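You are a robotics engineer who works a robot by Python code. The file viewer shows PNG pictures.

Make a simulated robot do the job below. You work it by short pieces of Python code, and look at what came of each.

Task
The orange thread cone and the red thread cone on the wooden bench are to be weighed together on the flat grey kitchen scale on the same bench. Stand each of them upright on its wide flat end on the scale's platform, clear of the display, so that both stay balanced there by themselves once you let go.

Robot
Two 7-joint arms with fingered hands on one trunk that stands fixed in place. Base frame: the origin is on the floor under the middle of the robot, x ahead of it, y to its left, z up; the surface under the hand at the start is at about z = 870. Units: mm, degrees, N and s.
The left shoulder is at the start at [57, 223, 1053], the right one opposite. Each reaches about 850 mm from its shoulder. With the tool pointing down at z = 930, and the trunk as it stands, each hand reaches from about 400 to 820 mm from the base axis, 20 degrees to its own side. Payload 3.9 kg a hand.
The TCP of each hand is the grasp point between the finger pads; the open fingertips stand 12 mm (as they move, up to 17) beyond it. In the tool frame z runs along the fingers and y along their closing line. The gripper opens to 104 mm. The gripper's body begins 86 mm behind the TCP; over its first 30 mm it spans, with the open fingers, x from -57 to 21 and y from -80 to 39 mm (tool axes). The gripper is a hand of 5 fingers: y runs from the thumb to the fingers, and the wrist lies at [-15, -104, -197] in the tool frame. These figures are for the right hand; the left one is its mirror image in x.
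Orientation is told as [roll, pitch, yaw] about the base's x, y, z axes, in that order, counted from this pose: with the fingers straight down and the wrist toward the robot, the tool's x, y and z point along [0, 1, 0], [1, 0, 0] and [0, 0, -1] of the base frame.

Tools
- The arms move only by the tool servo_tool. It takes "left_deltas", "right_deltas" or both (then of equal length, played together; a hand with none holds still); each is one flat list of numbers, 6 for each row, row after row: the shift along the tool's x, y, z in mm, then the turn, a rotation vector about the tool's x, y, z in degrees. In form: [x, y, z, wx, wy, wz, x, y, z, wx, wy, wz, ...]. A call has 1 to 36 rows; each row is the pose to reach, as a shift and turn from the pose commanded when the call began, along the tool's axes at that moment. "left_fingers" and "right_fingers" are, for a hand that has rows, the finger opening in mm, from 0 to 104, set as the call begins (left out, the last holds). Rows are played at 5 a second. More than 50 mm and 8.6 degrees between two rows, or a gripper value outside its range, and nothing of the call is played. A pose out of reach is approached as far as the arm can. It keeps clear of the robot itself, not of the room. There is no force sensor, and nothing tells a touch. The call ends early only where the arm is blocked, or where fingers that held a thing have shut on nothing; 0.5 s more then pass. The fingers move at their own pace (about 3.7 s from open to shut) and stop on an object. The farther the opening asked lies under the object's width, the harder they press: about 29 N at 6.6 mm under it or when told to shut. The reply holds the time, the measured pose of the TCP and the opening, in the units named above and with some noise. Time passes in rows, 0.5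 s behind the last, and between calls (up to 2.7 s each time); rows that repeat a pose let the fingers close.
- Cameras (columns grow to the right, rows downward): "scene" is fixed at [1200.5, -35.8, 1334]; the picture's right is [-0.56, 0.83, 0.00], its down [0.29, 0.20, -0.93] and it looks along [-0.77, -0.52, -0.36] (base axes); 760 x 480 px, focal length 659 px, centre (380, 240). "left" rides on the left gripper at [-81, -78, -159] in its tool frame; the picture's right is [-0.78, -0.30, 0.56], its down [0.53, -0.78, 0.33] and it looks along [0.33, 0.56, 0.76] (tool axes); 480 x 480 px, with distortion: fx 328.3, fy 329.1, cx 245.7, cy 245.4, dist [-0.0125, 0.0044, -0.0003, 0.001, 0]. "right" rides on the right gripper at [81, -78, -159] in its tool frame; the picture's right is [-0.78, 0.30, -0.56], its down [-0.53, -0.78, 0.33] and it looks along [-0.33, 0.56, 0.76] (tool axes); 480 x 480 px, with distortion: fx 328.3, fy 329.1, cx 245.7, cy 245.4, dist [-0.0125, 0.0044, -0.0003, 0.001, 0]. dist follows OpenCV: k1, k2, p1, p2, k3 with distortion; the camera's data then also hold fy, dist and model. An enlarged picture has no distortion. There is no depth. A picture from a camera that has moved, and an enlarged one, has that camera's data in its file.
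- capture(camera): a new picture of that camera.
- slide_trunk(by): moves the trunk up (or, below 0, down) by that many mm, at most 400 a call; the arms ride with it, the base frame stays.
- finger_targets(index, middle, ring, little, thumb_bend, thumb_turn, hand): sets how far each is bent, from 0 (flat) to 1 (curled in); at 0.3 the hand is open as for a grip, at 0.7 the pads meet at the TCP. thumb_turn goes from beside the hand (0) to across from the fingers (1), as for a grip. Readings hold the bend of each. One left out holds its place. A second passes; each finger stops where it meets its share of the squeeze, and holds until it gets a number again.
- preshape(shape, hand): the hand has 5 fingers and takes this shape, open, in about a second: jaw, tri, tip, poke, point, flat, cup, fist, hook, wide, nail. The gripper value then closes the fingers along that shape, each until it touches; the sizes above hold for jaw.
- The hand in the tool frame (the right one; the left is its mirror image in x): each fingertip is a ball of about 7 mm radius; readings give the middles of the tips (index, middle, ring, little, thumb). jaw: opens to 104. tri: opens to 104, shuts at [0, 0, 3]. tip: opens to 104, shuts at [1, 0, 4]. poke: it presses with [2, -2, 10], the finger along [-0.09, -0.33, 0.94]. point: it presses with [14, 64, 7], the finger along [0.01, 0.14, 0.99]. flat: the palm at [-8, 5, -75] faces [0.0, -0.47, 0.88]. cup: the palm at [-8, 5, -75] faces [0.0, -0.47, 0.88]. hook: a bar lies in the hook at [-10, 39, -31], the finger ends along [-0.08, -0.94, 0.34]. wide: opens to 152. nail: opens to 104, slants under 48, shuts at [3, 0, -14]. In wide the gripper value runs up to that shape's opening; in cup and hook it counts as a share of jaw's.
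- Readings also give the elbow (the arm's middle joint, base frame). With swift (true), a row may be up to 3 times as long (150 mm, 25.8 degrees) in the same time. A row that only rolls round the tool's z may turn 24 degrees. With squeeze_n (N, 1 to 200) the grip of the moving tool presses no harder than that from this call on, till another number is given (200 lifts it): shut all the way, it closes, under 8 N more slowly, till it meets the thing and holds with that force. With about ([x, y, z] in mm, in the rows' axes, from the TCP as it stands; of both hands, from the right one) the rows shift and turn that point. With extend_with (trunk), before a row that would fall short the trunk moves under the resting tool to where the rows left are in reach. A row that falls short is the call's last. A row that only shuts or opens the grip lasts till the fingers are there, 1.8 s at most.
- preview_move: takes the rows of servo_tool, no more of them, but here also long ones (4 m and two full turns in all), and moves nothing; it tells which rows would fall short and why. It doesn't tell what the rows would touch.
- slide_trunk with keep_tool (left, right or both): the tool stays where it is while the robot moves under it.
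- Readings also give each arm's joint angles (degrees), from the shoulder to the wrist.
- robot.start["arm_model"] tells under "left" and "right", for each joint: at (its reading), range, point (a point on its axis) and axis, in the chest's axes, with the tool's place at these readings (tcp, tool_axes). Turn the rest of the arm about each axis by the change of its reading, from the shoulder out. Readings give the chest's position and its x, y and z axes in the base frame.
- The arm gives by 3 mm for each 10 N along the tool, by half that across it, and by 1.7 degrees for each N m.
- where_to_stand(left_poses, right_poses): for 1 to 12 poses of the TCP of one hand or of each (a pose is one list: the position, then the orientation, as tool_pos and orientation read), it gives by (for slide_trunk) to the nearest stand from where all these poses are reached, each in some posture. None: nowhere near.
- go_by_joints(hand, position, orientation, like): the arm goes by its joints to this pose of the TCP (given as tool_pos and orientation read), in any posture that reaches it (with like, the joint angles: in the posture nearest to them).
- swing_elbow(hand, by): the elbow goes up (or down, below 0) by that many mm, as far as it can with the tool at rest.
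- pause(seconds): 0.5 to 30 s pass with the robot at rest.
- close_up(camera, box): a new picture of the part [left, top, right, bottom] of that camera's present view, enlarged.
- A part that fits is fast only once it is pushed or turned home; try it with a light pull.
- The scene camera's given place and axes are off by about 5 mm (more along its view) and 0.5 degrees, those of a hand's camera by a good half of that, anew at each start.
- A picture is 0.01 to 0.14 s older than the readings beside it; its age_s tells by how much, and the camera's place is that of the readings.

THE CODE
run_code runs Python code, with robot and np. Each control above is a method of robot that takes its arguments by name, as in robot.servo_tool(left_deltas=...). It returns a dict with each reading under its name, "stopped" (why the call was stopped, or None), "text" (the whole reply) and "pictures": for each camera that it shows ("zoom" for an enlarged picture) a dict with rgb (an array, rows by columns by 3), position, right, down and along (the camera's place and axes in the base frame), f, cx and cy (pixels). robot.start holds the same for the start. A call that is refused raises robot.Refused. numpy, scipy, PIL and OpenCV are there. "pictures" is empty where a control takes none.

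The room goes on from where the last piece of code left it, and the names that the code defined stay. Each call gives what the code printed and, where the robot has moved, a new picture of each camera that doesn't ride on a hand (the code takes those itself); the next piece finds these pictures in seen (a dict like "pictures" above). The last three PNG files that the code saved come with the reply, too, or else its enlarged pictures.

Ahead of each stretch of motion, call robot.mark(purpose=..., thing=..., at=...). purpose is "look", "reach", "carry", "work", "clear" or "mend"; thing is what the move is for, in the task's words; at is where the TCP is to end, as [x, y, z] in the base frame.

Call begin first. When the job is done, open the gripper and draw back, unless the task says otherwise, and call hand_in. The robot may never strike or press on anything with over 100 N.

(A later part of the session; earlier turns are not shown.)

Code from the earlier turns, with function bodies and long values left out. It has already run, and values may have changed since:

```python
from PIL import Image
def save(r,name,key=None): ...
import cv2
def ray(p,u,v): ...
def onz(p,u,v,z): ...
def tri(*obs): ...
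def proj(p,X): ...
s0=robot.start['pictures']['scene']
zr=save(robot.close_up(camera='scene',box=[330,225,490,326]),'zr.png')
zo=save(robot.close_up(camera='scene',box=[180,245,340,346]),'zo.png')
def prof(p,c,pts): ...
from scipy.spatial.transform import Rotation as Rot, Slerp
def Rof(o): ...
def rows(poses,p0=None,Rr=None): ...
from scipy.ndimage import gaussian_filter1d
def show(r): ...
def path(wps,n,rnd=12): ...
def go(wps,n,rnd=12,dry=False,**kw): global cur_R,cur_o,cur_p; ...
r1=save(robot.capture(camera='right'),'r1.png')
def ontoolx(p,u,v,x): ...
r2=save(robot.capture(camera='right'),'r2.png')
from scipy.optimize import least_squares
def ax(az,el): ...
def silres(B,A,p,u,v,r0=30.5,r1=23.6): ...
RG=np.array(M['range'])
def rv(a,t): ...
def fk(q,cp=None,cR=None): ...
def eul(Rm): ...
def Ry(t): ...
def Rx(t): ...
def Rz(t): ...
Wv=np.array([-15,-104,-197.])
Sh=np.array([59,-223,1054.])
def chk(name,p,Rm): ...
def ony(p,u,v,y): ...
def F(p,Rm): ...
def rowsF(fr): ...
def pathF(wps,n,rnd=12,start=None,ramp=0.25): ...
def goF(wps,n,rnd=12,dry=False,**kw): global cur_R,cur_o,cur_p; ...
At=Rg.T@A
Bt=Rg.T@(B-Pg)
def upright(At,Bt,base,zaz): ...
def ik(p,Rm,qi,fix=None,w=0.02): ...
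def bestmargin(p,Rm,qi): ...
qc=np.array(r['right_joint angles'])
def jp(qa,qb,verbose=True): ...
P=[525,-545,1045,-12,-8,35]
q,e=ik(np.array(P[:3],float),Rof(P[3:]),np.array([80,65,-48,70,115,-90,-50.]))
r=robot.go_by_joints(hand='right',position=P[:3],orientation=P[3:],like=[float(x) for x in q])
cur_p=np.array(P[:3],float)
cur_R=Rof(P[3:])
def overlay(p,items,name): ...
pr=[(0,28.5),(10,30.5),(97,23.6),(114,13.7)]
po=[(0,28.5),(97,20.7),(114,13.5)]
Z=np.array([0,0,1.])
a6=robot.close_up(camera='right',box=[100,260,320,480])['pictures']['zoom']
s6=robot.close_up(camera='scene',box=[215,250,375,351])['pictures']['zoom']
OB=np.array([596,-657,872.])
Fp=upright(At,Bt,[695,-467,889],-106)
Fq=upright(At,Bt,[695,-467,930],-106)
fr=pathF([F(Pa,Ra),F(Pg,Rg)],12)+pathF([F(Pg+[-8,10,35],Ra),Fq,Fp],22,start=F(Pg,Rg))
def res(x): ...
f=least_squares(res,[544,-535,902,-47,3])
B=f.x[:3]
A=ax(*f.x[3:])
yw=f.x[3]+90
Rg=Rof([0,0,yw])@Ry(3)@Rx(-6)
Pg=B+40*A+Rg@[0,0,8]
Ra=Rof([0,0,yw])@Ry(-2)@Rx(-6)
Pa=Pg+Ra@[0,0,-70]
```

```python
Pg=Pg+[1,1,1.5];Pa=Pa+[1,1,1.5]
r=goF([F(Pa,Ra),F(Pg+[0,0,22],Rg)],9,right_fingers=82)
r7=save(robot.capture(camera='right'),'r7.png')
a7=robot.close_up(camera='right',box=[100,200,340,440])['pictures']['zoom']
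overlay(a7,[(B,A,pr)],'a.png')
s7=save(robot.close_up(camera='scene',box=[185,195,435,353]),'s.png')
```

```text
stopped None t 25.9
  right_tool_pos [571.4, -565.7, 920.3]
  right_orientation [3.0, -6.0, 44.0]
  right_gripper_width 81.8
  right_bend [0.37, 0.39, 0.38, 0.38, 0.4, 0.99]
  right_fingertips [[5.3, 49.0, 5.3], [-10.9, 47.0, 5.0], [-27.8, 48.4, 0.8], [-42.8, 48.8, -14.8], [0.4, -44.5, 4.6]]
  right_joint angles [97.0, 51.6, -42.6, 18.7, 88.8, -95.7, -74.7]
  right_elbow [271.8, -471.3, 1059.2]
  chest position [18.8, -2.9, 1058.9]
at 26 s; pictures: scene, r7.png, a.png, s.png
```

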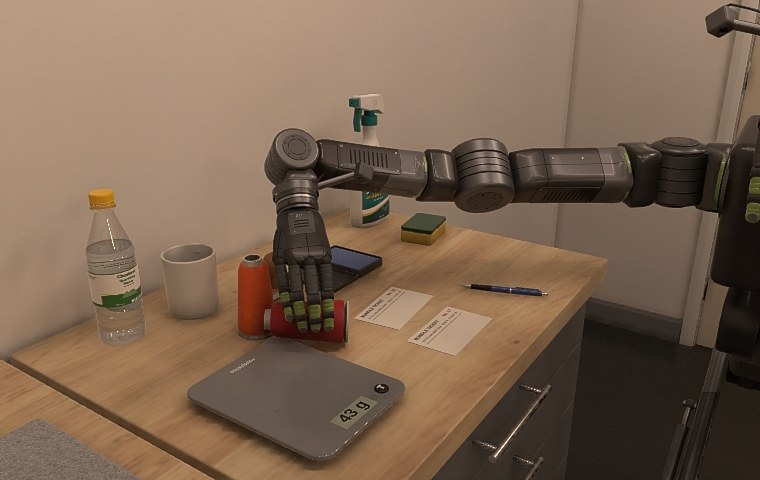

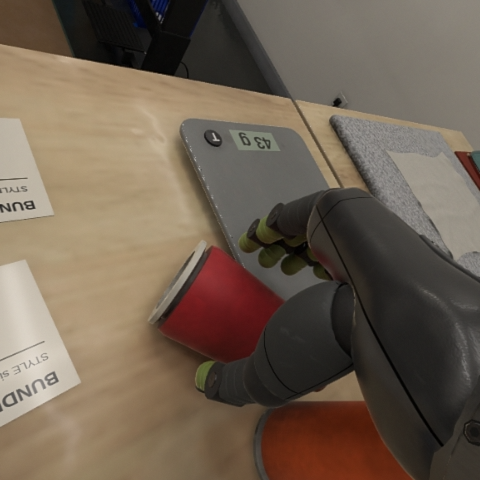

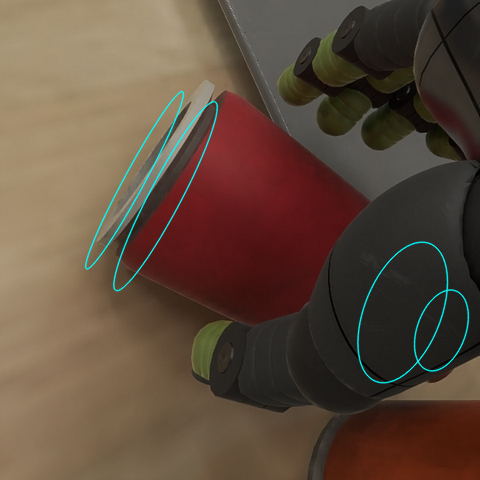

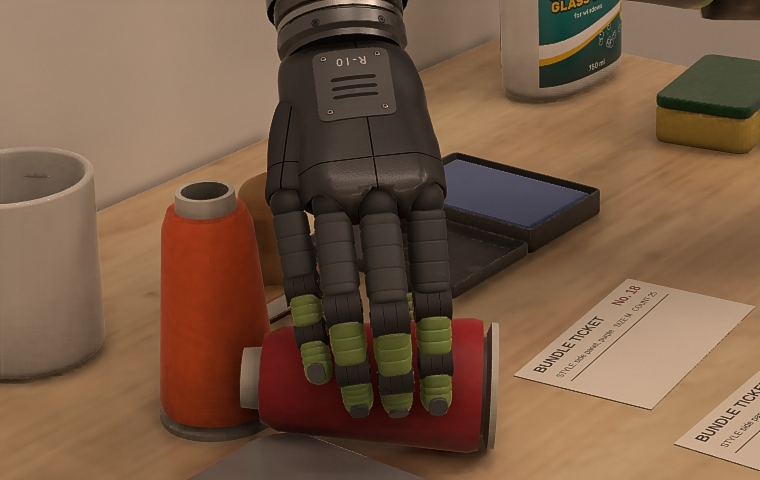

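```python
a8=robot.close_up(camera='right',box=[100,200,340,440])['pictures']['zoom']
overlay(a8,[(B,A,pr[:1])],'a.png')
s8=save(robot.close_up(camera='scene',box=[215,270,395,384]),'s.png')
r8=save(robot.capture(camera='right'),'r7.png')
```

```text
at 26 s; pictures: a.png, s.png, r7.png
```

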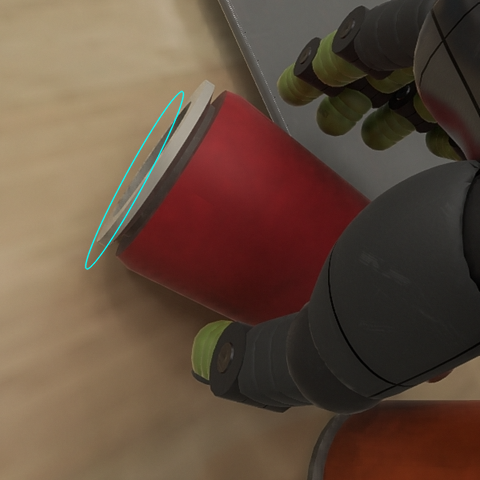

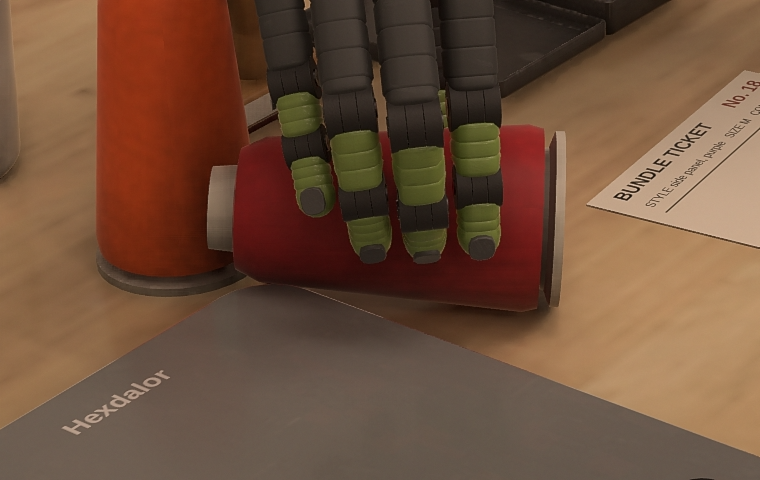

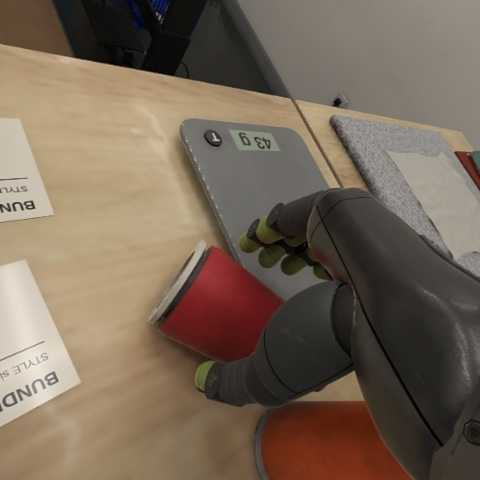

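```python
def res(x):
    B=x[:3];A=ax(x[3],x[4]);e=[]
    for p,u,v in [(s8,256,139),(s8,525,125),(s8,262,283),(s8,520,311),(a8,240,97),(a8,368,198),(a8,130,268),(a8,235,319)]: e.append(silres(B,A,p,u,v))
    for p,u,v,h in [(s8,560,219,0),(a8,152,162,0),(s8,210,208,114)]:
        o,d=ray(p,u,v);e+=list(np.cross(B+h*A-o,d))
    e.append(B[2]-902)
    return e
f=least_squares(res,[544,-535,902,-47,3]);print(f.x.round(1),np.round(f.fun,1))
B=f.x[:3];A=ax(*f.x[3:]);yw=f.x[3]+90
overlay(a8,[(B,A,pr)],'a.png');overlay(s8,[(B,A,pr)],'s.png')
tp=np.array(r['right_tool_pos']);tR=Rof(r['right_orientation'])
print('cmd',cur_p,'meas',tp, 'cone h40 in tool',tR.T@(B+40*A-tp))
print(proj(a8,tp+np.array(r['right_fingertips'])@tR.T).round())
Rg=Rof([0,0,yw])@Ry(3)@Rx(-9); Pg=B+38*A+Rg@[0,0,6]
print(Pg,eul(Rg),np.linalg.norm(Pg+Rg@Wv-Sh),np.linalg.norm(tp+tR@Wv-Sh))
print('orange in tool',Rg.T@(np.array([596,-659,985])-Pg),Rg.T@(np.array([596,-659,969])-Pg))
for t in [[6,47,5],[-11,47,5],[-28,47,1],[-43,47,-15],[0,-45,5],[-11,33,5],[-28,32,1]]: print((Pg+Rg@t).round())
```

```text
[ 547.8 -533.6  900.5  -51.6    3.9] [-0.3 -0.3 -0.1  0.5 -0.1  0.  -0.2 -0.1  0.9 -0.1 -1.3 -2.  -0.5 -1.2
  0.1  0.4 -0.7 -1.5]
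cmd [ 570.51102712 -565.35573365  918.99813145] meas [ 571.4 -565.7  920.3] cone h40 in tool [-1.12659984 -0.29677788 17.10645189]
[[307.  79.]
 [342. 109.]
 [387. 127.]
 [450. 136.]
 [221. 364.]]
[ 571.93816353 -562.43612783  897.16854664] [ 3.03732579 -8.98756357 37.961232  ] 612.0813981664816 629.7971280159925
orange in tool [-85.87555921 -26.21074808 -97.75634301] [-86.71293451 -28.71026931 -81.97498704]
[ 605. -528.  900.]
[ 616. -542.  899.]
[ 626. -556.  902.]
[ 634. -570.  917.]
[ 537. -589.  885.]
[ 605. -550.  897.]
[ 614. -565.  900.]
at 26 s; pictures: a.png, s.png
```

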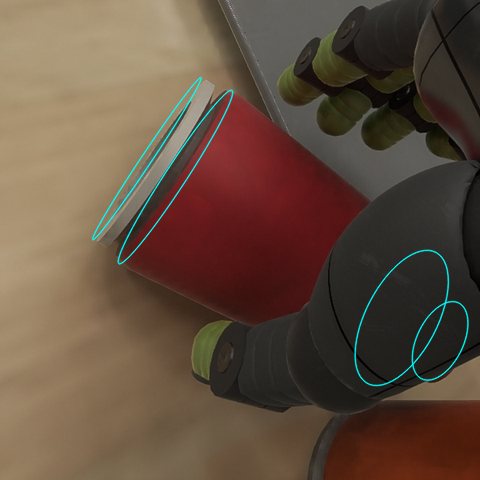

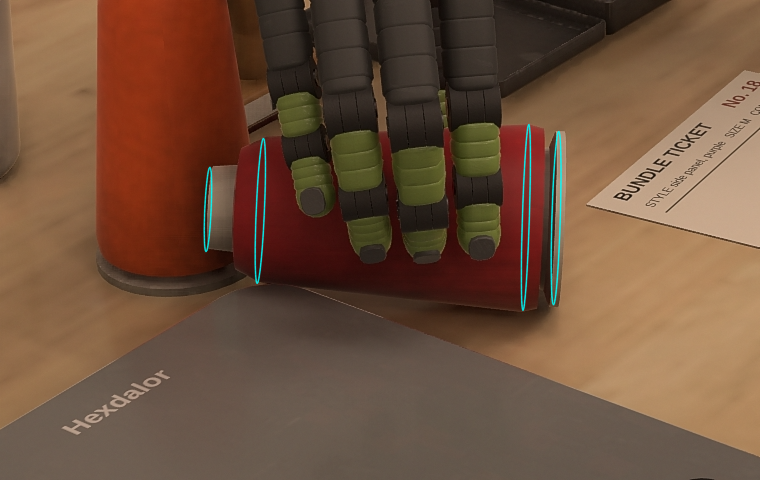

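```python
Rg=Rof([0,0,yw])@Ry(5)@Rx(-8); Pg=B+40*A+Rg@[0,0,7]
print(Pg,np.linalg.norm(Pg+Rg@Wv-Sh))
robot.mark(purpose='mend',thing='red thread cone',at=[float(x) for x in Pg.round()])
r=goF([F(Pg,Rg)],4,right_fingers=72)
r=robot.servo_tool(right_deltas=[0]*6,right_fingers=0,squeeze_n=9); show(r)
a9=save(robot.close_up(camera='right',box=[130,200,370,440]),'a.png')
s9=save(robot.close_up(camera='scene',box=[215,270,395,384]),'s.png')
```

```text
[ 573.02376387 -563.74676478  896.3154154 ] 620.4328705765562
stopped None t 27.2
  right_tool_pos [572.6, -563.6, 896.5]
  right_orientation [5.3, -8.0, 37.9]
  right_gripper_width 74.0
  right_bend [0.42, 0.43, 0.42, 0.43, 0.41, 0.99]
  right_fingertips [[6.7, 43.8, 3.7], [-10.3, 44.0, 4.2], [-28.0, 44.3, 0.9], [-42.3, 45.5, -13.6], [-0.6, -43.4, 3.2]]
  right_joint angles [86.7, 55.8, -38.0, 29.4, 93.7, -90.4, -65.6]
  right_elbow [246.2, -485.9, 1025.8]
  chest position [18.9, -2.9, 1058.9]
stopped None t 29.0
  right_tool_pos [572.5, -563.6, 896.1]
  right_orientation [5.3, -8.0, 37.9]
  right_gripper_width 45.5
  right_bend [0.52, 0.54, 0.55, 0.56, 0.52, 1.0]
  right_fingertips [[5.8, 30.7, 4.5], [-10.8, 29.5, 4.1], [-28.4, 26.5, -0.3], [-43.4, 27.6, -11.8], [1.4, -29.5, 2.6]]
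  right_joint angles [86.7, 55.8, -38.1, 29.4, 93.7, -90.4, -65.6]
  right_elbow [246.2, -485.9, 1025.8]
  chest position [19.0, -1.8, 1059.2]
at 29 s; pictures: scene, a.png, s.png
```

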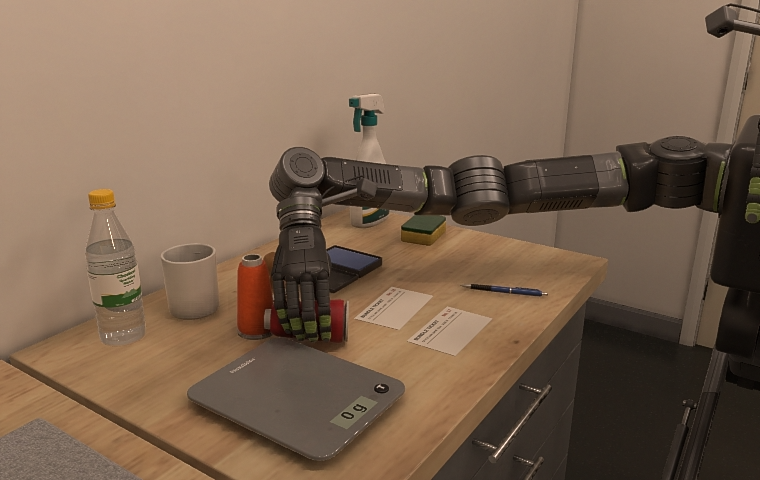

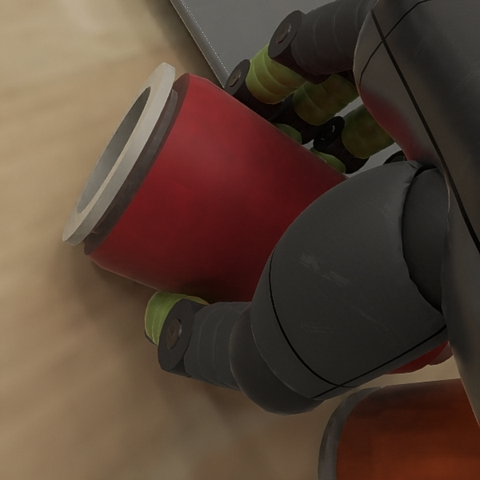

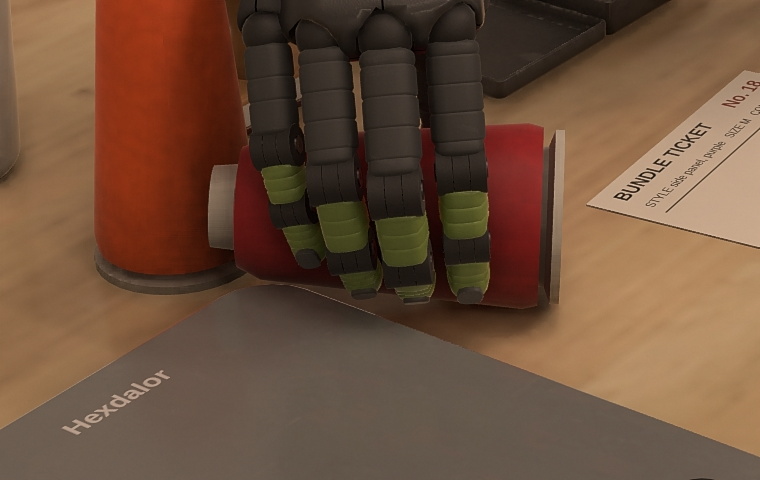

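```python
Pl=Pg+[-10,22,32];Rl=Rg@Ry(-10)
robot.mark(purpose='mend',thing='red thread cone',at=[float(x) for x in Pl.round()])
r=goF([F(Pg+[-4,5,16],Rg@Ry(-3)),F(Pl,Rl)],6,rnd=6)
a10=save(robot.close_up(camera='right',box=[130,200,370,440]),'a.png')
s10=save(robot.close_up(camera='scene',box=[225,250,405,364]),'s.png')
```

```text
stopped None t 31.2
  right_tool_pos [563.4, -542.0, 927.4]
  right_orientation [-4.7, -8.1, 37.7]
  right_gripper_width 41.3
  right_bend [0.53, 0.55, 0.56, 0.57, 0.53, 1.0]
  right_fingertips [[5.4, 30.0, 4.1], [-11.3, 26.8, 3.7], [-27.2, 26.3, 0.5], [-43.4, 25.7, -12.2], [1.0, -28.1, 3.3]]
  right_joint angles [76.1, 68.0, -38.8, 60.1, 99.5, -78.5, -52.3]
  right_elbow [187.8, -523.5, 1014.2]
  chest position [18.9, -1.8, 1058.7]
at 31 s; pictures: scene, a.png, s.png
```

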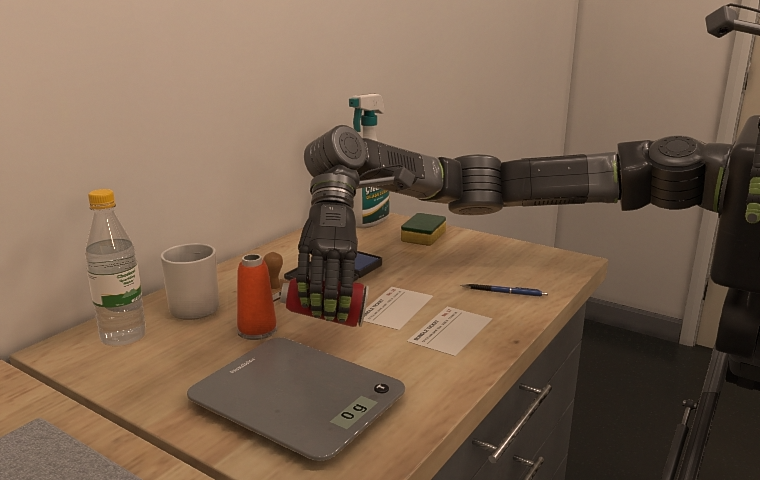

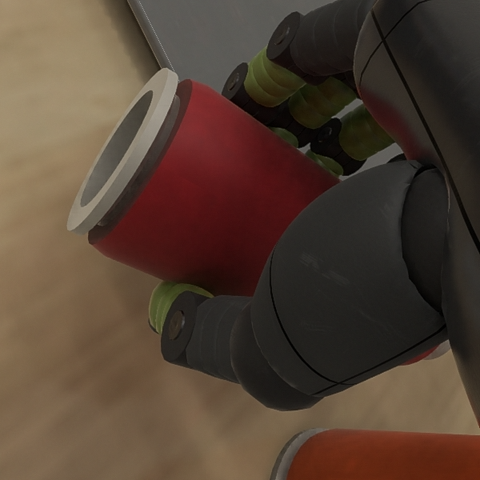

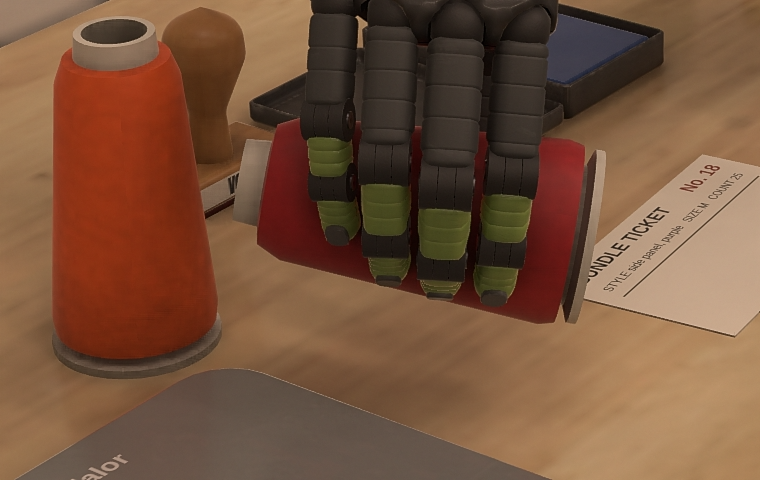

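```python
tp=np.array(r['right_tool_pos']);tR=Rof(r['right_orientation'])
def fitcone(groups,pts,x0,r0=30.5,r1=23.6,A0=None):
    # groups: silhouette points of each view (own width scale); pts: (pic,u,v,h)
    A0=np.array(A0,float);e1=np.cross(A0,[.3,.5,.1]);e1/=np.linalg.norm(e1);e2=np.cross(A0,e1)
    def un(x):
        A=A0+x[3]*e1+x[4]*e2;return x[:3],A/np.linalg.norm(A)
    def res(x):
        B,A=un(x);e=[]
        for i,(p,uv) in enumerate(groups):
            for u,v in uv: e.append(silres(B,A,p,u,v,r0*x[5+i],r1*x[5+i]))
        for p,u,v,h in pts:
            o,d=ray(p,u,v);e+=list(np.cross(B+h*A-o,d))
        return e
    f=least_squares(res,list(x0)+[0,0]+[1]*len(groups));print(np.round(f.fun,1),f.x[5:].round(2))
    return un(f.x)
At=Rg.T@A;Bt=Rg.T@(B-Pg);print('planned',At.round(3),Bt.round(1))
B2,A2=fitcone([(s10,[(283,122),(570,141),(280,260),(535,323)]),(a10,[(205,86),(335,177),(100,250),(165,281)])],[(s10,586,237,1),(s10,241,180,113),(a10,119,150,0)],tp+tR@Bt,A0=tR@At)
At=tR.T@A2;Bt=tR.T@(B2-tp);print('fit',At.round(3),Bt.round(1))
a11=robot.close_up(camera='right',box=[130,200,370,440])['pictures']['zoom']
overlay(a11,[(B2,A2,pr)],'a.png');overlay(s10,[(B2,A2,pr)],'s.png')
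Fp=upright(At,Bt,[700,-468,889],-107);Fq=upright(At,Bt,[700,-468,925],-107);Fr=upright(At,Bt,[700,-468,904],-107)
print(Fp[0],eul(Fp[1]),'cam',Fp[0]+Fp[1]@[81,-78,-159],'wrist',Fp[0]+Fp[1]@Wv,np.linalg.norm(Fp[0]+Fp[1]@Wv-Sh))
for p,Rm in pathF([Fq,Fp],20):
    Bw=p+Rm@Bt;Aw=Rm@At
    print(p.round(),'low',round(Bw[2]-30*np.sqrt(1-min(1,Aw[2]**2))),'cam',(p+Rm@[111,-104,-166]).round())
print(robot.preview_move(right_deltas=rowsF(pathF([Fq,Fp],20)))['text'])
```

```text
planned [-0.988  0.021 -0.152] [39.5 -0.9 -0.9]
[-1.1  0.4 -0.3  0.6  0.1  0.2 -0.6  0.4  0.9  0.2 -1.6 -0.2  0.6 -0.6
 -1.8 -1.  -1.5] [0.97 0.86]
fit [-0.994 -0.01  -0.108] [39.3 -1.4 -2.7]
[ 699.73268413 -475.11821458  927.7836198 ] [-83.80691071   0.57052694 -16.93809161] cam [ 673.11456635 -292.6370156   865.18898881] wrist [ 657.18085304 -259.11910776  964.98210798] 605.8457790416857
[ 564. -541.  929.] low 898 cam [ 389. -516. 1068.]
[ 567. -540.  929.] low 898 cam [ 392. -507. 1067.]
[ 572. -537.  931.] low 898 cam [ 398. -492. 1066.]
[ 579. -534.  932.] low 898 cam [ 406. -471. 1062.]
[ 588. -530.  935.] low 898 cam [ 419. -444. 1056.]
[ 598. -525.  937.] low 898 cam [ 434. -417. 1047.]
[ 608. -520.  940.] low 899 cam [ 451. -391. 1036.]
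[ 618. -515.  943.] low 900 cam [ 469. -367. 1022.]
[ 628. -510.  945.] low 901 cam [ 488. -345. 1007.]
[ 638. -505.  948.] low 903 cam [ 509. -326.  990.]
[ 648. -500.  950.] low 905 cam [ 530. -310.  973.]
[ 658. -495.  953.] low 908 cam [ 553. -296.  954.]
[ 668. -491.  956.] low 911 cam [ 576. -286.  934.]
[ 678. -486.  958.] low 915 cam [ 599. -279.  914.]
[ 688. -481.  961.] low 919 cam [ 623. -276.  895.]
[ 696. -477.  961.] low 921 cam [ 643. -275.  877.]
[ 699. -475.  951.] low 912 cam [ 650. -275.  860.]
[ 700. -475.  938.] low 900 cam [ 651. -275.  847.]
[ 700. -475.  930.] low 892 cam [ 651. -275.  839.]
[ 700. -475.  928.] low 889 cam [ 651. -275.  836.]
every row is in reach
right fingertips at the last pose, as now bent (base frame): [[726.0, -487.0, 921.0], [724.0, -488.0, 938.0], [724.0, -486.0, 954.0], [727.0, -476.0, 972.0], [672.0, -470.0, 927.0]]
at 31 s; pictures: scene, a.png, s.png
```

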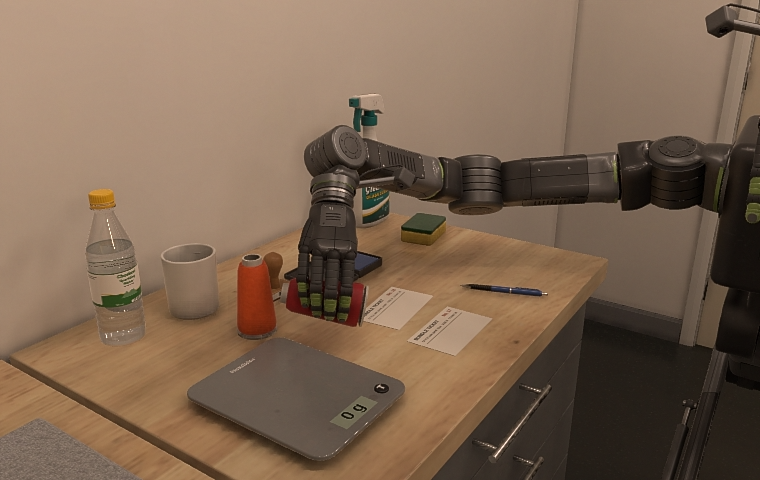

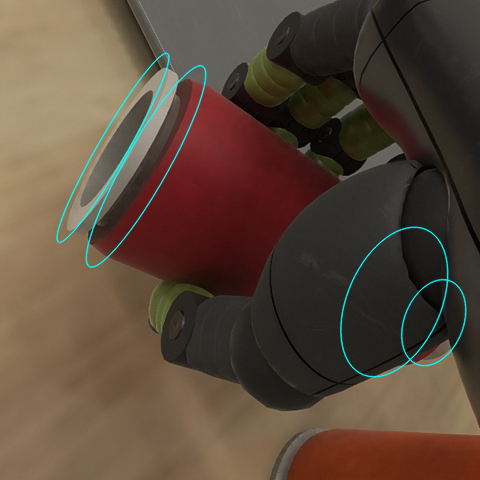

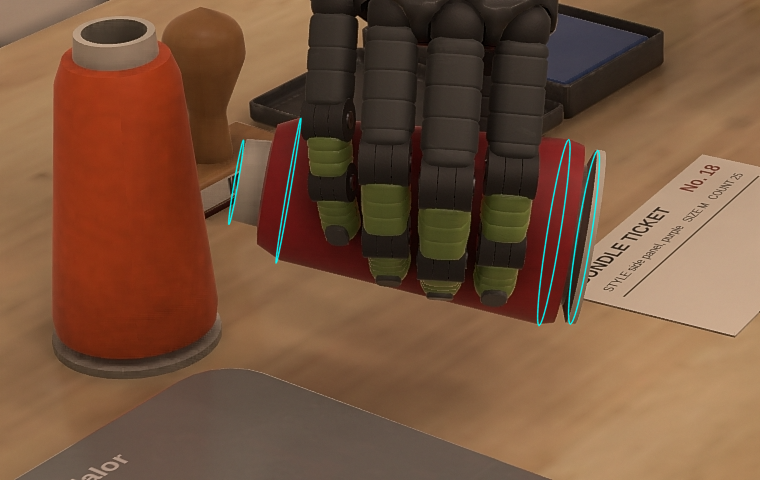

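```python
chestP=np.array(r['chest position']);chestR=np.array(r['chest axes']).T
Fq=upright(At,Bt,[700,-468,930],-107);Fr=upright(At,Bt,[700,-468,908],-107)
mid=pathF([Fq],10)[3];mid=F(mid[0]+[0,0,16],mid[1])
fr=pathF([mid,Fq,Fr],20)
for bias in (0,0.08,0.2):
    q=np.array(r['right_joint angles']);out=[]
    for p,Rm in fr:
        q,e=ik(p,Rm,q+bias*(RG.mean(1)-q));out.append((fk(q)[2][3].round(),q.round()))
    print(bias)
    for o in out[1::3]: print('  ',*o)
```

```text
0
   [ 187. -521. 1015.] [ 77.  68. -40.  62.  97. -77. -50.]
   [ 191. -520. 1019.] [ 79.  68. -44.  73.  80. -73. -36.]
   [ 224. -503. 1020.] [ 84.  62. -51.  81.  53. -76. -20.]
   [ 272. -468. 1016.] [ 87.  52. -60.  80.  28. -83.  -8.]
   [ 322. -413. 1014.] [ 90.  39. -70.  67.   8. -89.  -2.]
   [ 360. -342. 1010.] [ 91.  25. -78.  45.  -5. -88.   3.]
   [ 363. -331. 1002.] [ 89.  23. -79.  41.  -6. -87.   6.]
0.08
   [ 192. -518. 1005.] [ 73.  66. -32.  62.  93. -79. -50.]
   [ 203. -511.  996.] [ 72.  64. -30.  73.  74. -78. -38.]
   [ 237. -489.  990.] [ 75.  57. -35.  81.  46. -82. -24.]
   [ 282. -450.  978.] [ 77.  46. -42.  80.  19. -87. -17.]
   [ 325. -393.  969.] [ 79.  34. -49.  67.  -7. -89. -12.]
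   [ 358. -326.  972.] [ 82.  21. -53.  45. -26. -86.  -6.]
   [ 359. -312.  961.] [ 80.  19. -49.  41. -32. -84.  -4.]
0.2
   [ 200. -511.  991.] [ 69.  63. -23.  62.  87. -83. -50.]
   [ 216. -499.  976.] [ 67.  59. -18.  73.  67. -83. -40.]
   [ 247. -477.  972.] [ 71.  53. -26.  81.  41. -85. -28.]
   [ 288. -437.  960.] [ 74.  43. -34.  80.  14. -88. -21.]
   [ 328. -377.  949.] [ 75.  30. -39.  67. -14. -88. -17.]
   [ 358. -313.  956.] [ 79.  18. -41.  45. -37. -83. -10.]
   [ 359. -299.  948.] [ 77.  16. -37.  41. -42. -81.  -7.]
at 31 s; pictures: none, as the robot has not moved
```

```python
robot.mark(purpose='carry',thing='red thread cone',at=[700,-475,928])
r=goF([mid,Fq,Fr],20)
r12=robot.capture(camera='right')['pictures']['right']
a12=save(robot.close_up(camera='right',box=[130,200,370,440]),'a.png')
Image.fromarray(np.asarray(r12['rgb']).astype('uint8')).save('r.png')
s12=save(robot.close_up(camera='scene',box=[200,260,440,412]),'s.png')
```

```text
stopped None t 35.5
  right_tool_pos [699.6, -474.6, 946.1]
  right_orientation [-83.6, 0.5, -16.9]
  right_gripper_width 41.1
  right_bend [0.54, 0.55, 0.56, 0.57, 0.53, 1.0]
  right_fingertips [[5.4, 30.0, 4.1], [-11.3, 26.8, 3.7], [-27.2, 26.3, 0.5], [-43.4, 25.7, -12.2], [1.5, -27.1, 2.8]]
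  right_joint angles [89.1, 23.5, -78.8, 42.8, -6.4, -88.2, 5.5]
  right_elbow [361.1, -336.6, 998.9]
  chest position [20.5, -0.6, 1058.7]
at 36 s; pictures: scene, a.png, r.png, s.png
```

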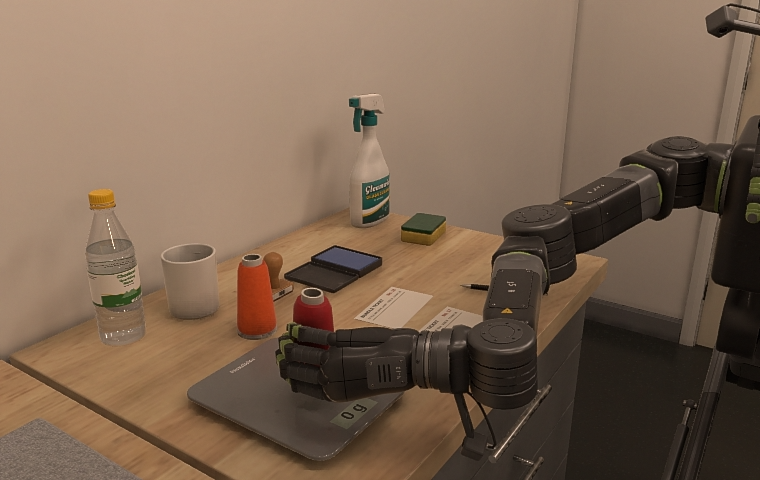

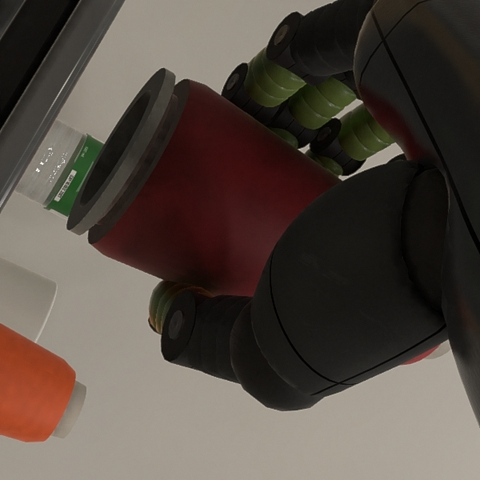

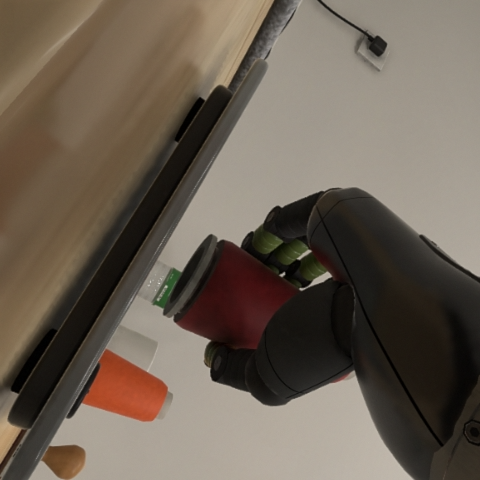

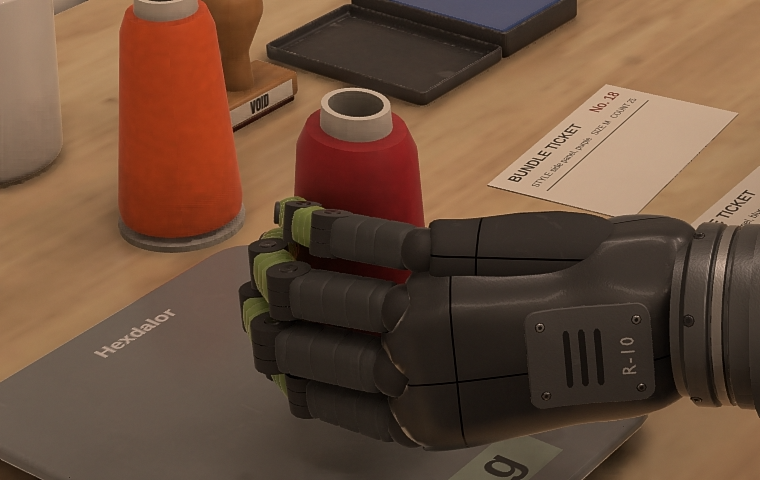

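```python
tp=np.array(r['right_tool_pos']);tR=Rof(r['right_orientation'])
B3,A3=fitcone([(s12,[(296,148),(295,190),(418,148),(423,220)]),(a12,[(205,86),(335,177),(100,250),(165,281)])],[(s12,356,101,113),(a12,117,150,0)],tp+tR@Bt,A0=tR@At)
print(B3.round(1),A3.round(3),'prior',(tp+tR@Bt).round(1),(tR@At).round(3))
print('platform front edge',ony(a12,126,0,-390),ony(a12,0,211,-390),'cam',a12['position'])
overlay(s12,[(tp+tR@Bt,tR@At,pr)],'s.png')
c12=save(robot.close_up(camera='scene',box=[390,370,560,478]),'c.png')
print(proj(c12,[[x,-314,872] for x in (640,673,700)]).round(),proj(c12,a12['position']).round())
```

```text
[ 0.1 -0.4  0.2  0.   0.   0.7 -0.6 -0.1 -0.6  0.6  0.1  0.9 -0.  -0.9] [0.89 0.86]
[ 700.8 -467.   909.4] [-0.02   0.019  1.   ] prior [ 699.9 -467.4  907.3] [-0.002 -0.003  1.   ]
platform front edge [ 709.5 -390.   887.3] [ 672.7 -390.   887.1] cam [ 673.1 -291.3  883.3]
[[288. 255.]
 [224. 324.]
 [168. 385.]] [[308. 320.]]
at 36 s; pictures: s.png, c.png
```

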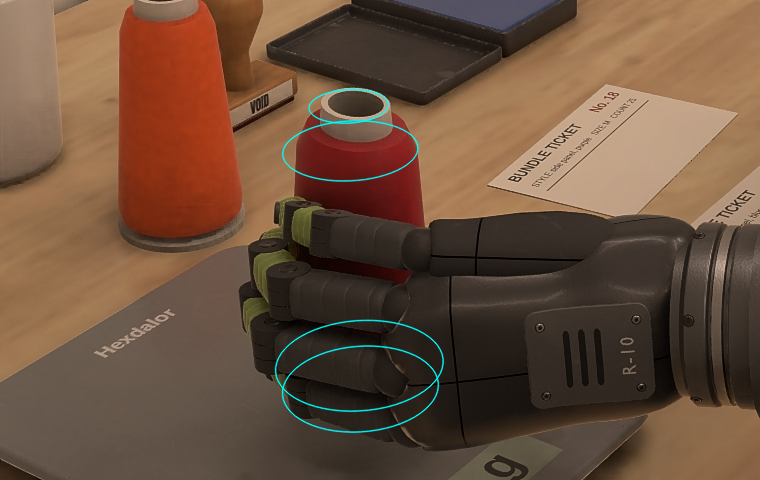

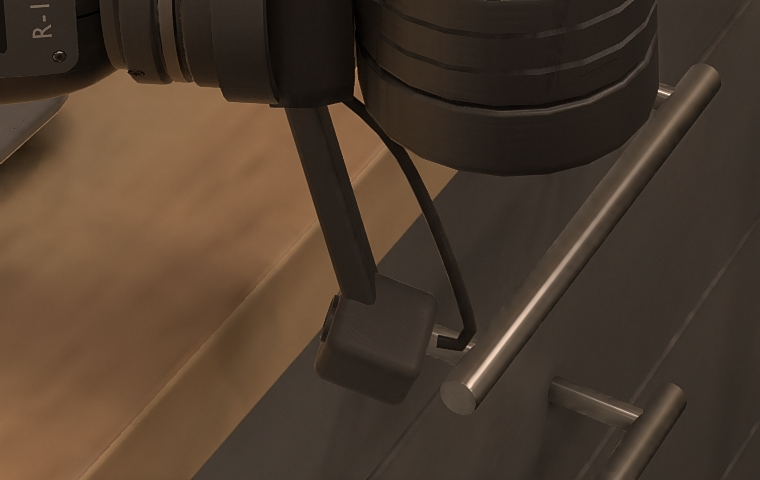

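```python
At=0.3*At+0.7*(tR.T@A3);At/=np.linalg.norm(At);Bt=tR.T@(B3-tp)
Fp=upright(At,Bt,[700.5,-468,889.2],-107)
print(cur_p,Fp[0],eul(Fp[1]),'cam',Fp[0]+Fp[1]@[81,-78,-159])
robot.mark(purpose='carry',thing='red thread cone',at=[float(x) for x in Fp[0].round()])
r=goF([Fp],5)
a13=save(robot.close_up(camera='right',box=[130,200,370,440]),'a.png')
s13=save(robot.close_up(camera='scene',box=[220,275,480,440]),'s.png')
```

```text
[ 699.73268413 -475.11821458  946.7836198 ] [ 699.85059079 -476.01416784  925.81759752] [-83.16191382   1.51904875 -16.81786216] cam [ 672.1191547  -292.6341931   866.41429528]
stopped None t 37.0
  right_tool_pos [701.0, -475.5, 925.4]
  right_orientation [-83.1, 1.6, -16.9]
  right_gripper_width 41.1
  right_bend [0.54, 0.55, 0.56, 0.57, 0.53, 1.0]
  right_fingertips [[5.4, 30.0, 4.1], [-11.3, 26.8, 3.7], [-27.2, 26.3, 0.5], [-43.4, 25.7, -12.2], [1.5, -27.1, 2.8]]
  right_joint angles [87.6, 22.4, -78.3, 40.4, -6.2, -86.7, 6.5]
  right_elbow [363.2, -331.3, 994.0]
  chest position [20.4, -0.7, 1058.7]
at 37 s; pictures: scene, a.png, s.png
```

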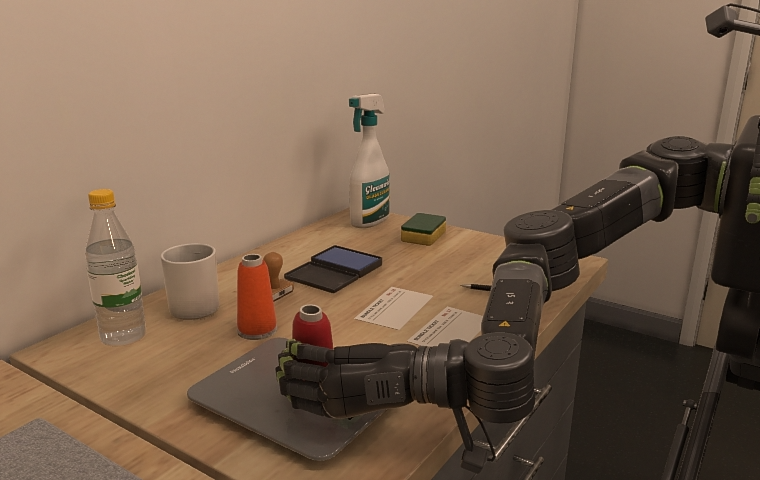

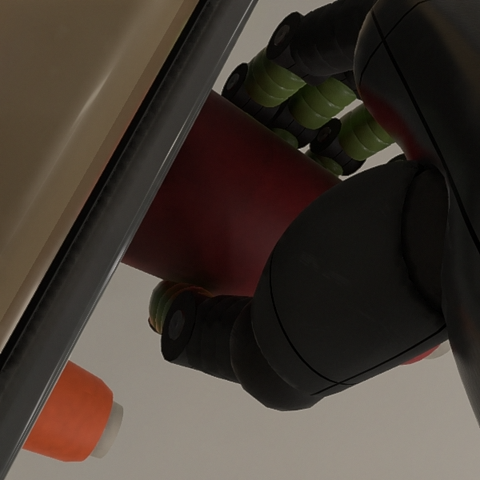

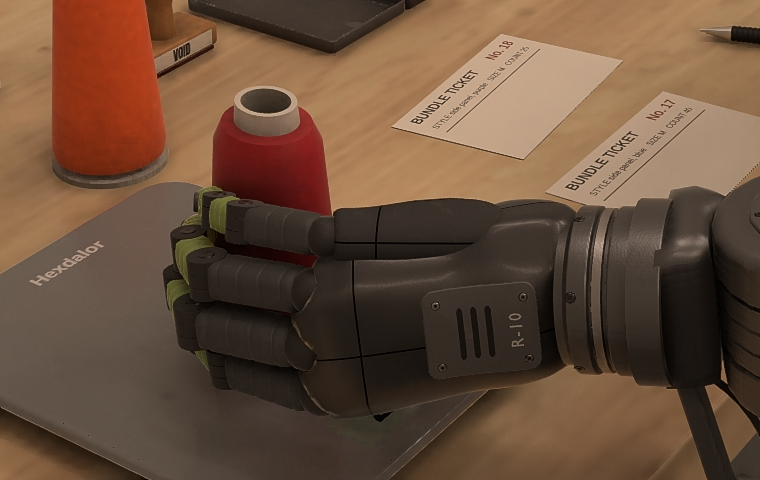

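```python
prof(s13,np.array([701.5,-467.5]),[(266,100)])
prof(zr,np.array([418.5,-526.5]),[(338.5,62.5)])
zo3=robot.close_up(camera='scene',box=[180,245,340,346])['pictures']['zoom']
OB=np.array([595.3,-660,871.]);overlay(zo3,[(OB,Z,[(0,28.5),(96,20.7),(113,13.5)])],'s.png')
print('stamp knob',tri((zo,443,70),(r1,320,277)),'mug handle',onz(r2,428,210,930).round(),onz(r2,410,228,900).round(),'mug rim',onz(r2,416,165,970).round(),onz(s0,188,253,970).round())
def pathF(wps,n,rnd=12,start=None,ramp=0.25):
    p0,Rs=start or (cur_p,cur_R)
    W=[(p0,Rs)]+list(wps)
    L=np.r_[0,np.cumsum([np.hypot(np.linalg.norm(W[i+1][0]-W[i][0]),3.5*np.degrees(Rot.from_matrix(W[i][1].T@W[i+1][1]).magnitude()))+1e-6 for i in range(len(W)-1)])]
    s=np.linspace(0,L[-1],600)
    Pp=np.stack([np.interp(s,L,[w[0][i] for w in W]) for i in range(3)],1)
    Qq=Slerp(L,Rot.from_matrix([Rs.T@w[1] for w in W]))(np.clip(s,0,L[-1])).as_quat()
    for i in range(1,600):
        if Qq[i]@Qq[i-1]<0: Qq[i]*=-1
    D=np.hstack([Pp,Qq])
    if len(wps)>1:
        E=np.vstack([2*D[0]-D[:0:-1],D,2*D[-1]-D[-2::-1]]);D=gaussian_filter1d(E,rnd/s[1],axis=0)[599:1199]
    ramp=min(ramp,4/n)
    tt=np.linspace(0,1,1001);v=np.clip(np.minimum(tt,1-tt)/ramp,0,1);u=np.cumsum(v);u/=u[-1]
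    u=np.interp(np.arange(1,n+1)/n,tt,u)
    Q=np.stack([np.interp(u*L[-1],s,D[:,i]) for i in range(7)],1)
    return [(q[:3],Rs@Rot.from_quat(q[3:]).as_matrix()) for q in Q]
def handballs(op):
    h=op/2+8;S=[]
    for x,z in [(6,4),(-11,5),(-28,1),(-43,-15)]:
        S+=[(x,h,z,8),(x,h+7,z-17,10),(x*1.05,h+5,-40,11),(x*1.1,30,-78,14),(x*1.05,-5,-92,14),(x,-30,-108,16)]
    S+=[(0,-h,3,9),(0,-h-3,-22,11),(3,-h*0.6-18,-55,14),(3,-50,-85,19),(-15,-53,-129,42),(-15,-104,-197,62),(86,-86,-170,27)]
    return np.array(S,float)
def clear(fr,op,obs):
    S=handballs(op);out={}
    for i,(p,Rm) in enumerate(fr):
        X=p+S[:,:3]@Rm.T
        for n,(c,zt,rb,rt) in obs.items():
            rad=np.interp(X[:,2],[zt-110,zt-15,zt],[rb,rt,min(rt,15) if rb<35 else rt])
            dr=np.linalg.norm(X[:,:2]-c,axis=1)-rad;dz=X[:,2]-zt
            d=(np.where(dz>0,np.hypot(np.maximum(dr,0),dz),dr)-S[:,3]).min()
            if n not in out or d<out[n][0]: out[n]=(round(float(d),1),i)
        d=(X[:,2]-S[:,3]-872)[X[:,1]-S[:,3]<-314].min()
        if 'bench' not in out or d<out['bench'][0]: out['bench']=(round(float(d),1),i)
    return out
obs={'red':(np.array([701.5,-467.5]),1003,30.5,23.6),'orange':(OB[:2],986,28,21),'stamp':(np.array([492,-714]),955,22,16),'mug':(np.array([596,-800]),975,44,44),'bottle':(np.array([712,-815]),1090,36,36)}
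def side(zaz,tilt): return Rof([90-tilt,0,zaz-90])
Ro=side(-18,14);Po=np.r_[OB[:2],872+59]+9*ax(-18,0)
print(Ro.round(2),Po)
W=[F(cur_p+cur_R@[0,0,-30]+[0,0,45],cur_R),F([655,-460,1035],Rof([-58,0,-28])),F([600,-570,1060],Rof([10,0,-68])),F(Po+[-12,5,105],side(-16,22)),F(Po+[0,0,45],Ro),F(Po,Ro)]
fr=pathF(W,36,rnd=16)
print(clear(pathF(W,150,rnd=16),85,obs))
q=np.array(r['right_joint angles']);pp,RR=cur_p,cur_R
for p,Rm in fr:
    q,e=ik(p,Rm,q);print(p.round(),eul(Rm).round(),round(np.linalg.norm(p-pp)),round(np.degrees(Rot.from_matrix(RR.T@Rm).magnitude()),1),q.round(),fk(q)[2][3].round());pp,RR=p,Rm
print(robot.preview_move(right_deltas=rowsF(fr))['text'])
```

```text
(266, 100) r 1.3 z 1002.5
(338.5, 62.5) r 0.0 z 986.1
stamp knob (array([ 485.6, -715.5,  918.3]), [14.1, 14.1]) mug handle [ 573. -858.  930.] [ 559. -858.  900.] mug rim [ 591. -767.  970.] [ 611. -777.  970.]
[[ 0.23 -0.31  0.92]
 [-0.07 -0.95 -0.3 ]
 [ 0.97  0.   -0.24]] [ 603.85950865 -662.78115295  931.        ]
{'red': (-1.4, 25), 'orange': (16.6, 149), 'stamp': (19.7, 149), 'mug': (34.4, 149), 'bottle': (112.8, 146), 'bench': (12.9, 149)}
[ 700. -474.  929.] [-83.   2. -17.] 3 0.0 [ 88.  22. -78.  39.  -6. -86.   6.] [ 363. -326.  994.]
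[ 702. -469.  937.] [-83.   2. -17.] 10 0.0 [ 89.  21. -78.  39.  -6. -87.   5.] [ 365. -323.  998.]
[ 704. -461.  952.] [-83.   2. -17.] 17 0.1 [ 90.  20. -78.  39.  -6. -87.   4.] [ 368. -318. 1005.]
[ 705. -452.  970.] [-82.   1. -17.] 20 1.0 [ 92.  19. -77.  39.  -5. -89.   3.] [ 371. -313. 1015.]
[ 698. -450.  985.] [-78.   1. -19.] 17 4.2 [ 94.  20. -75.  41.  -4. -91.   3.] [ 370. -318. 1025.]
[ 687. -452.  998.] [-73.   0. -21.] 17 5.7 [ 95.  22. -73.  43.  -1. -95.   3.] [ 368. -327. 1034.]
[ 676. -455. 1011.] [-68.   0. -24.] 17 5.8 [ 96.  23. -70.  46.   1. -98.   4.] [ 365. -335. 1044.]
[ 665. -458. 1024.] [-63.  -0. -26.] 17 5.8 [  98.   25.  -67.   47.    3. -101.    5.] [ 363. -343. 1052.]
[ 656. -462. 1033.] [-57.  -1. -29.] 14 6.0 [  99.   26.  -64.   48.    4. -103.    7.] [ 360. -350. 1060.]
[ 650. -471. 1037.] [-51.  -2. -32.] 11 6.7 [ 100.   27.  -61.   49.    6. -104.   10.] [ 356. -358. 1064.]
[ 645. -481. 1040.] [-45.  -4. -35.] 11 6.9 [ 100.   29.  -58.   49.    7. -104.   14.] [ 352. -366. 1066.]
[ 640. -491. 1042.] [-39.  -5. -39.] 11 6.9 [ 100.   31.  -55.   50.    8. -105.   18.] [ 347. -375. 1067.]
[ 635. -500. 1044.] [-33.  -6. -42.] 11 6.9 [ 100.   32.  -52.   51.    9. -105.   22.] [ 342. -385. 1068.]
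[ 630. -510. 1046.] [-27.  -6. -46.] 11 6.9 [ 100.   34.  -49.   51.   10. -105.   26.] [ 337. -394. 1068.]
[ 625. -520. 1049.] [-21.  -6. -50.] 11 6.9 [ 100.   36.  -46.   53.   11. -105.   30.] [ 330. -404. 1068.]
[ 620. -530. 1051.] [-15.  -6. -54.] 11 6.9 [  99.   38.  -43.   54.   13. -106.   33.] [ 324. -414. 1066.]
[ 615. -539. 1053.] [ -9.  -5. -57.] 11 6.9 [  98.   40.  -40.   55.   14. -106.   37.] [ 317. -423. 1063.]
[ 610. -549. 1055.] [ -3.  -4. -61.] 11 6.9 [  97.   42.  -36.   56.   16. -105.   41.] [ 309. -433. 1060.]
[ 606. -559. 1057.] [  3.  -2. -64.] 11 6.9 [  96.   44.  -33.   58.   17. -105.   45.] [ 301. -442. 1056.]
[ 601. -569. 1059.] [  9.  -1. -68.] 11 6.8 [  94.   46.  -29.   60.   19. -105.   50.] [ 293. -451. 1049.]
[ 599. -578. 1058.] [ 15.  -2. -71.] 10 6.8 [  90.   48.  -26.   65.   19. -103.   56.] [ 282. -461. 1035.]
[ 598. -587. 1055.] [ 21.  -3. -75.] 9 7.1 [  85.   50.  -22.   70.   20. -101.   62.] [ 270. -470. 1019.]
[ 598. -596. 1053.] [ 27.  -4. -79.] 9 7.1 [ 80.  52. -19.  74.  19. -98.  69.] [ 258. -478. 1003.]
[ 597. -605. 1050.] [ 33.  -5. -83.] 9 7.1 [ 75.  54. -15.  78.  18. -95.  75.] [ 245. -484.  988.]
[ 596. -614. 1048.] [ 39.  -5. -87.] 9 7.1 [ 69.  55. -12.  82.  17. -91.  82.] [ 234. -488.  974.]
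[ 595. -624. 1045.] [ 46.  -5. -91.] 9 7.1 [ 64.  55.  -9.  84.  14. -88.  89.] [ 223. -490.  960.]
[ 594. -633. 1043.] [ 52.  -4. -95.] 9 7.1 [ 59.  55.  -5.  87.  11. -85.  96.] [ 214. -490.  946.]
[ 593. -642. 1040.] [ 58.  -3. -99.] 9 7.1 [ 55.  54.  -2.  88.   7. -81. 103.] [ 208. -488.  933.]
[ 593. -651. 1037.] [  64.   -1. -103.] 9 7.0 [ 51.  53.   0.  89.   3. -78. 110.] [ 203. -484.  919.]
[ 594. -657. 1027.] [  68.   -0. -106.] 12 5.6 [ 48.  51.   2.  89.  -2. -74. 116.] [ 199. -479.  905.]
[ 598. -660. 1006.] [  72.   -0. -107.] 21 3.7 [ 43.  50.   3.  89.  -7. -70. 122.] [ 192. -472.  888.]
[ 602. -662.  983.] [  75.   -0. -108.] 24 2.9 [ 40.  47.   4.  88. -11. -65. 127.] [ 187. -465.  873.]
[ 604. -663.  960.] [  76.   -0. -108.] 22 1.2 [ 37.  46.   5.  86. -15. -62. 130.] [ 181. -459.  862.]
[ 604. -663.  944.] [  76.   -0. -108.] 16 0.2 [ 36.  45.   5.  86. -16. -60. 132.] [ 177. -456.  856.]
[ 604. -663.  934.] [  76.   -0. -108.] 10 0.0 [ 35.  45.   5.  85. -17. -60. 133.] [ 175. -454.  852.]
[ 604. -663.  931.] [  76.    0. -108.] 3 0.0 [ 35.  44.   5.  85. -17. -59. 133.] [ 174. -453.  851.]
every row is in reach
right fingertips at the last pose, as now bent (base frame): [[600.0, -692.0, 936.0], [597.0, -689.0, 919.0], [589.0, -686.0, 905.0], [575.0, -681.0, 892.0], [614.0, -638.0, 931.0]]
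at 37 s; pictures: scene, s.png
```

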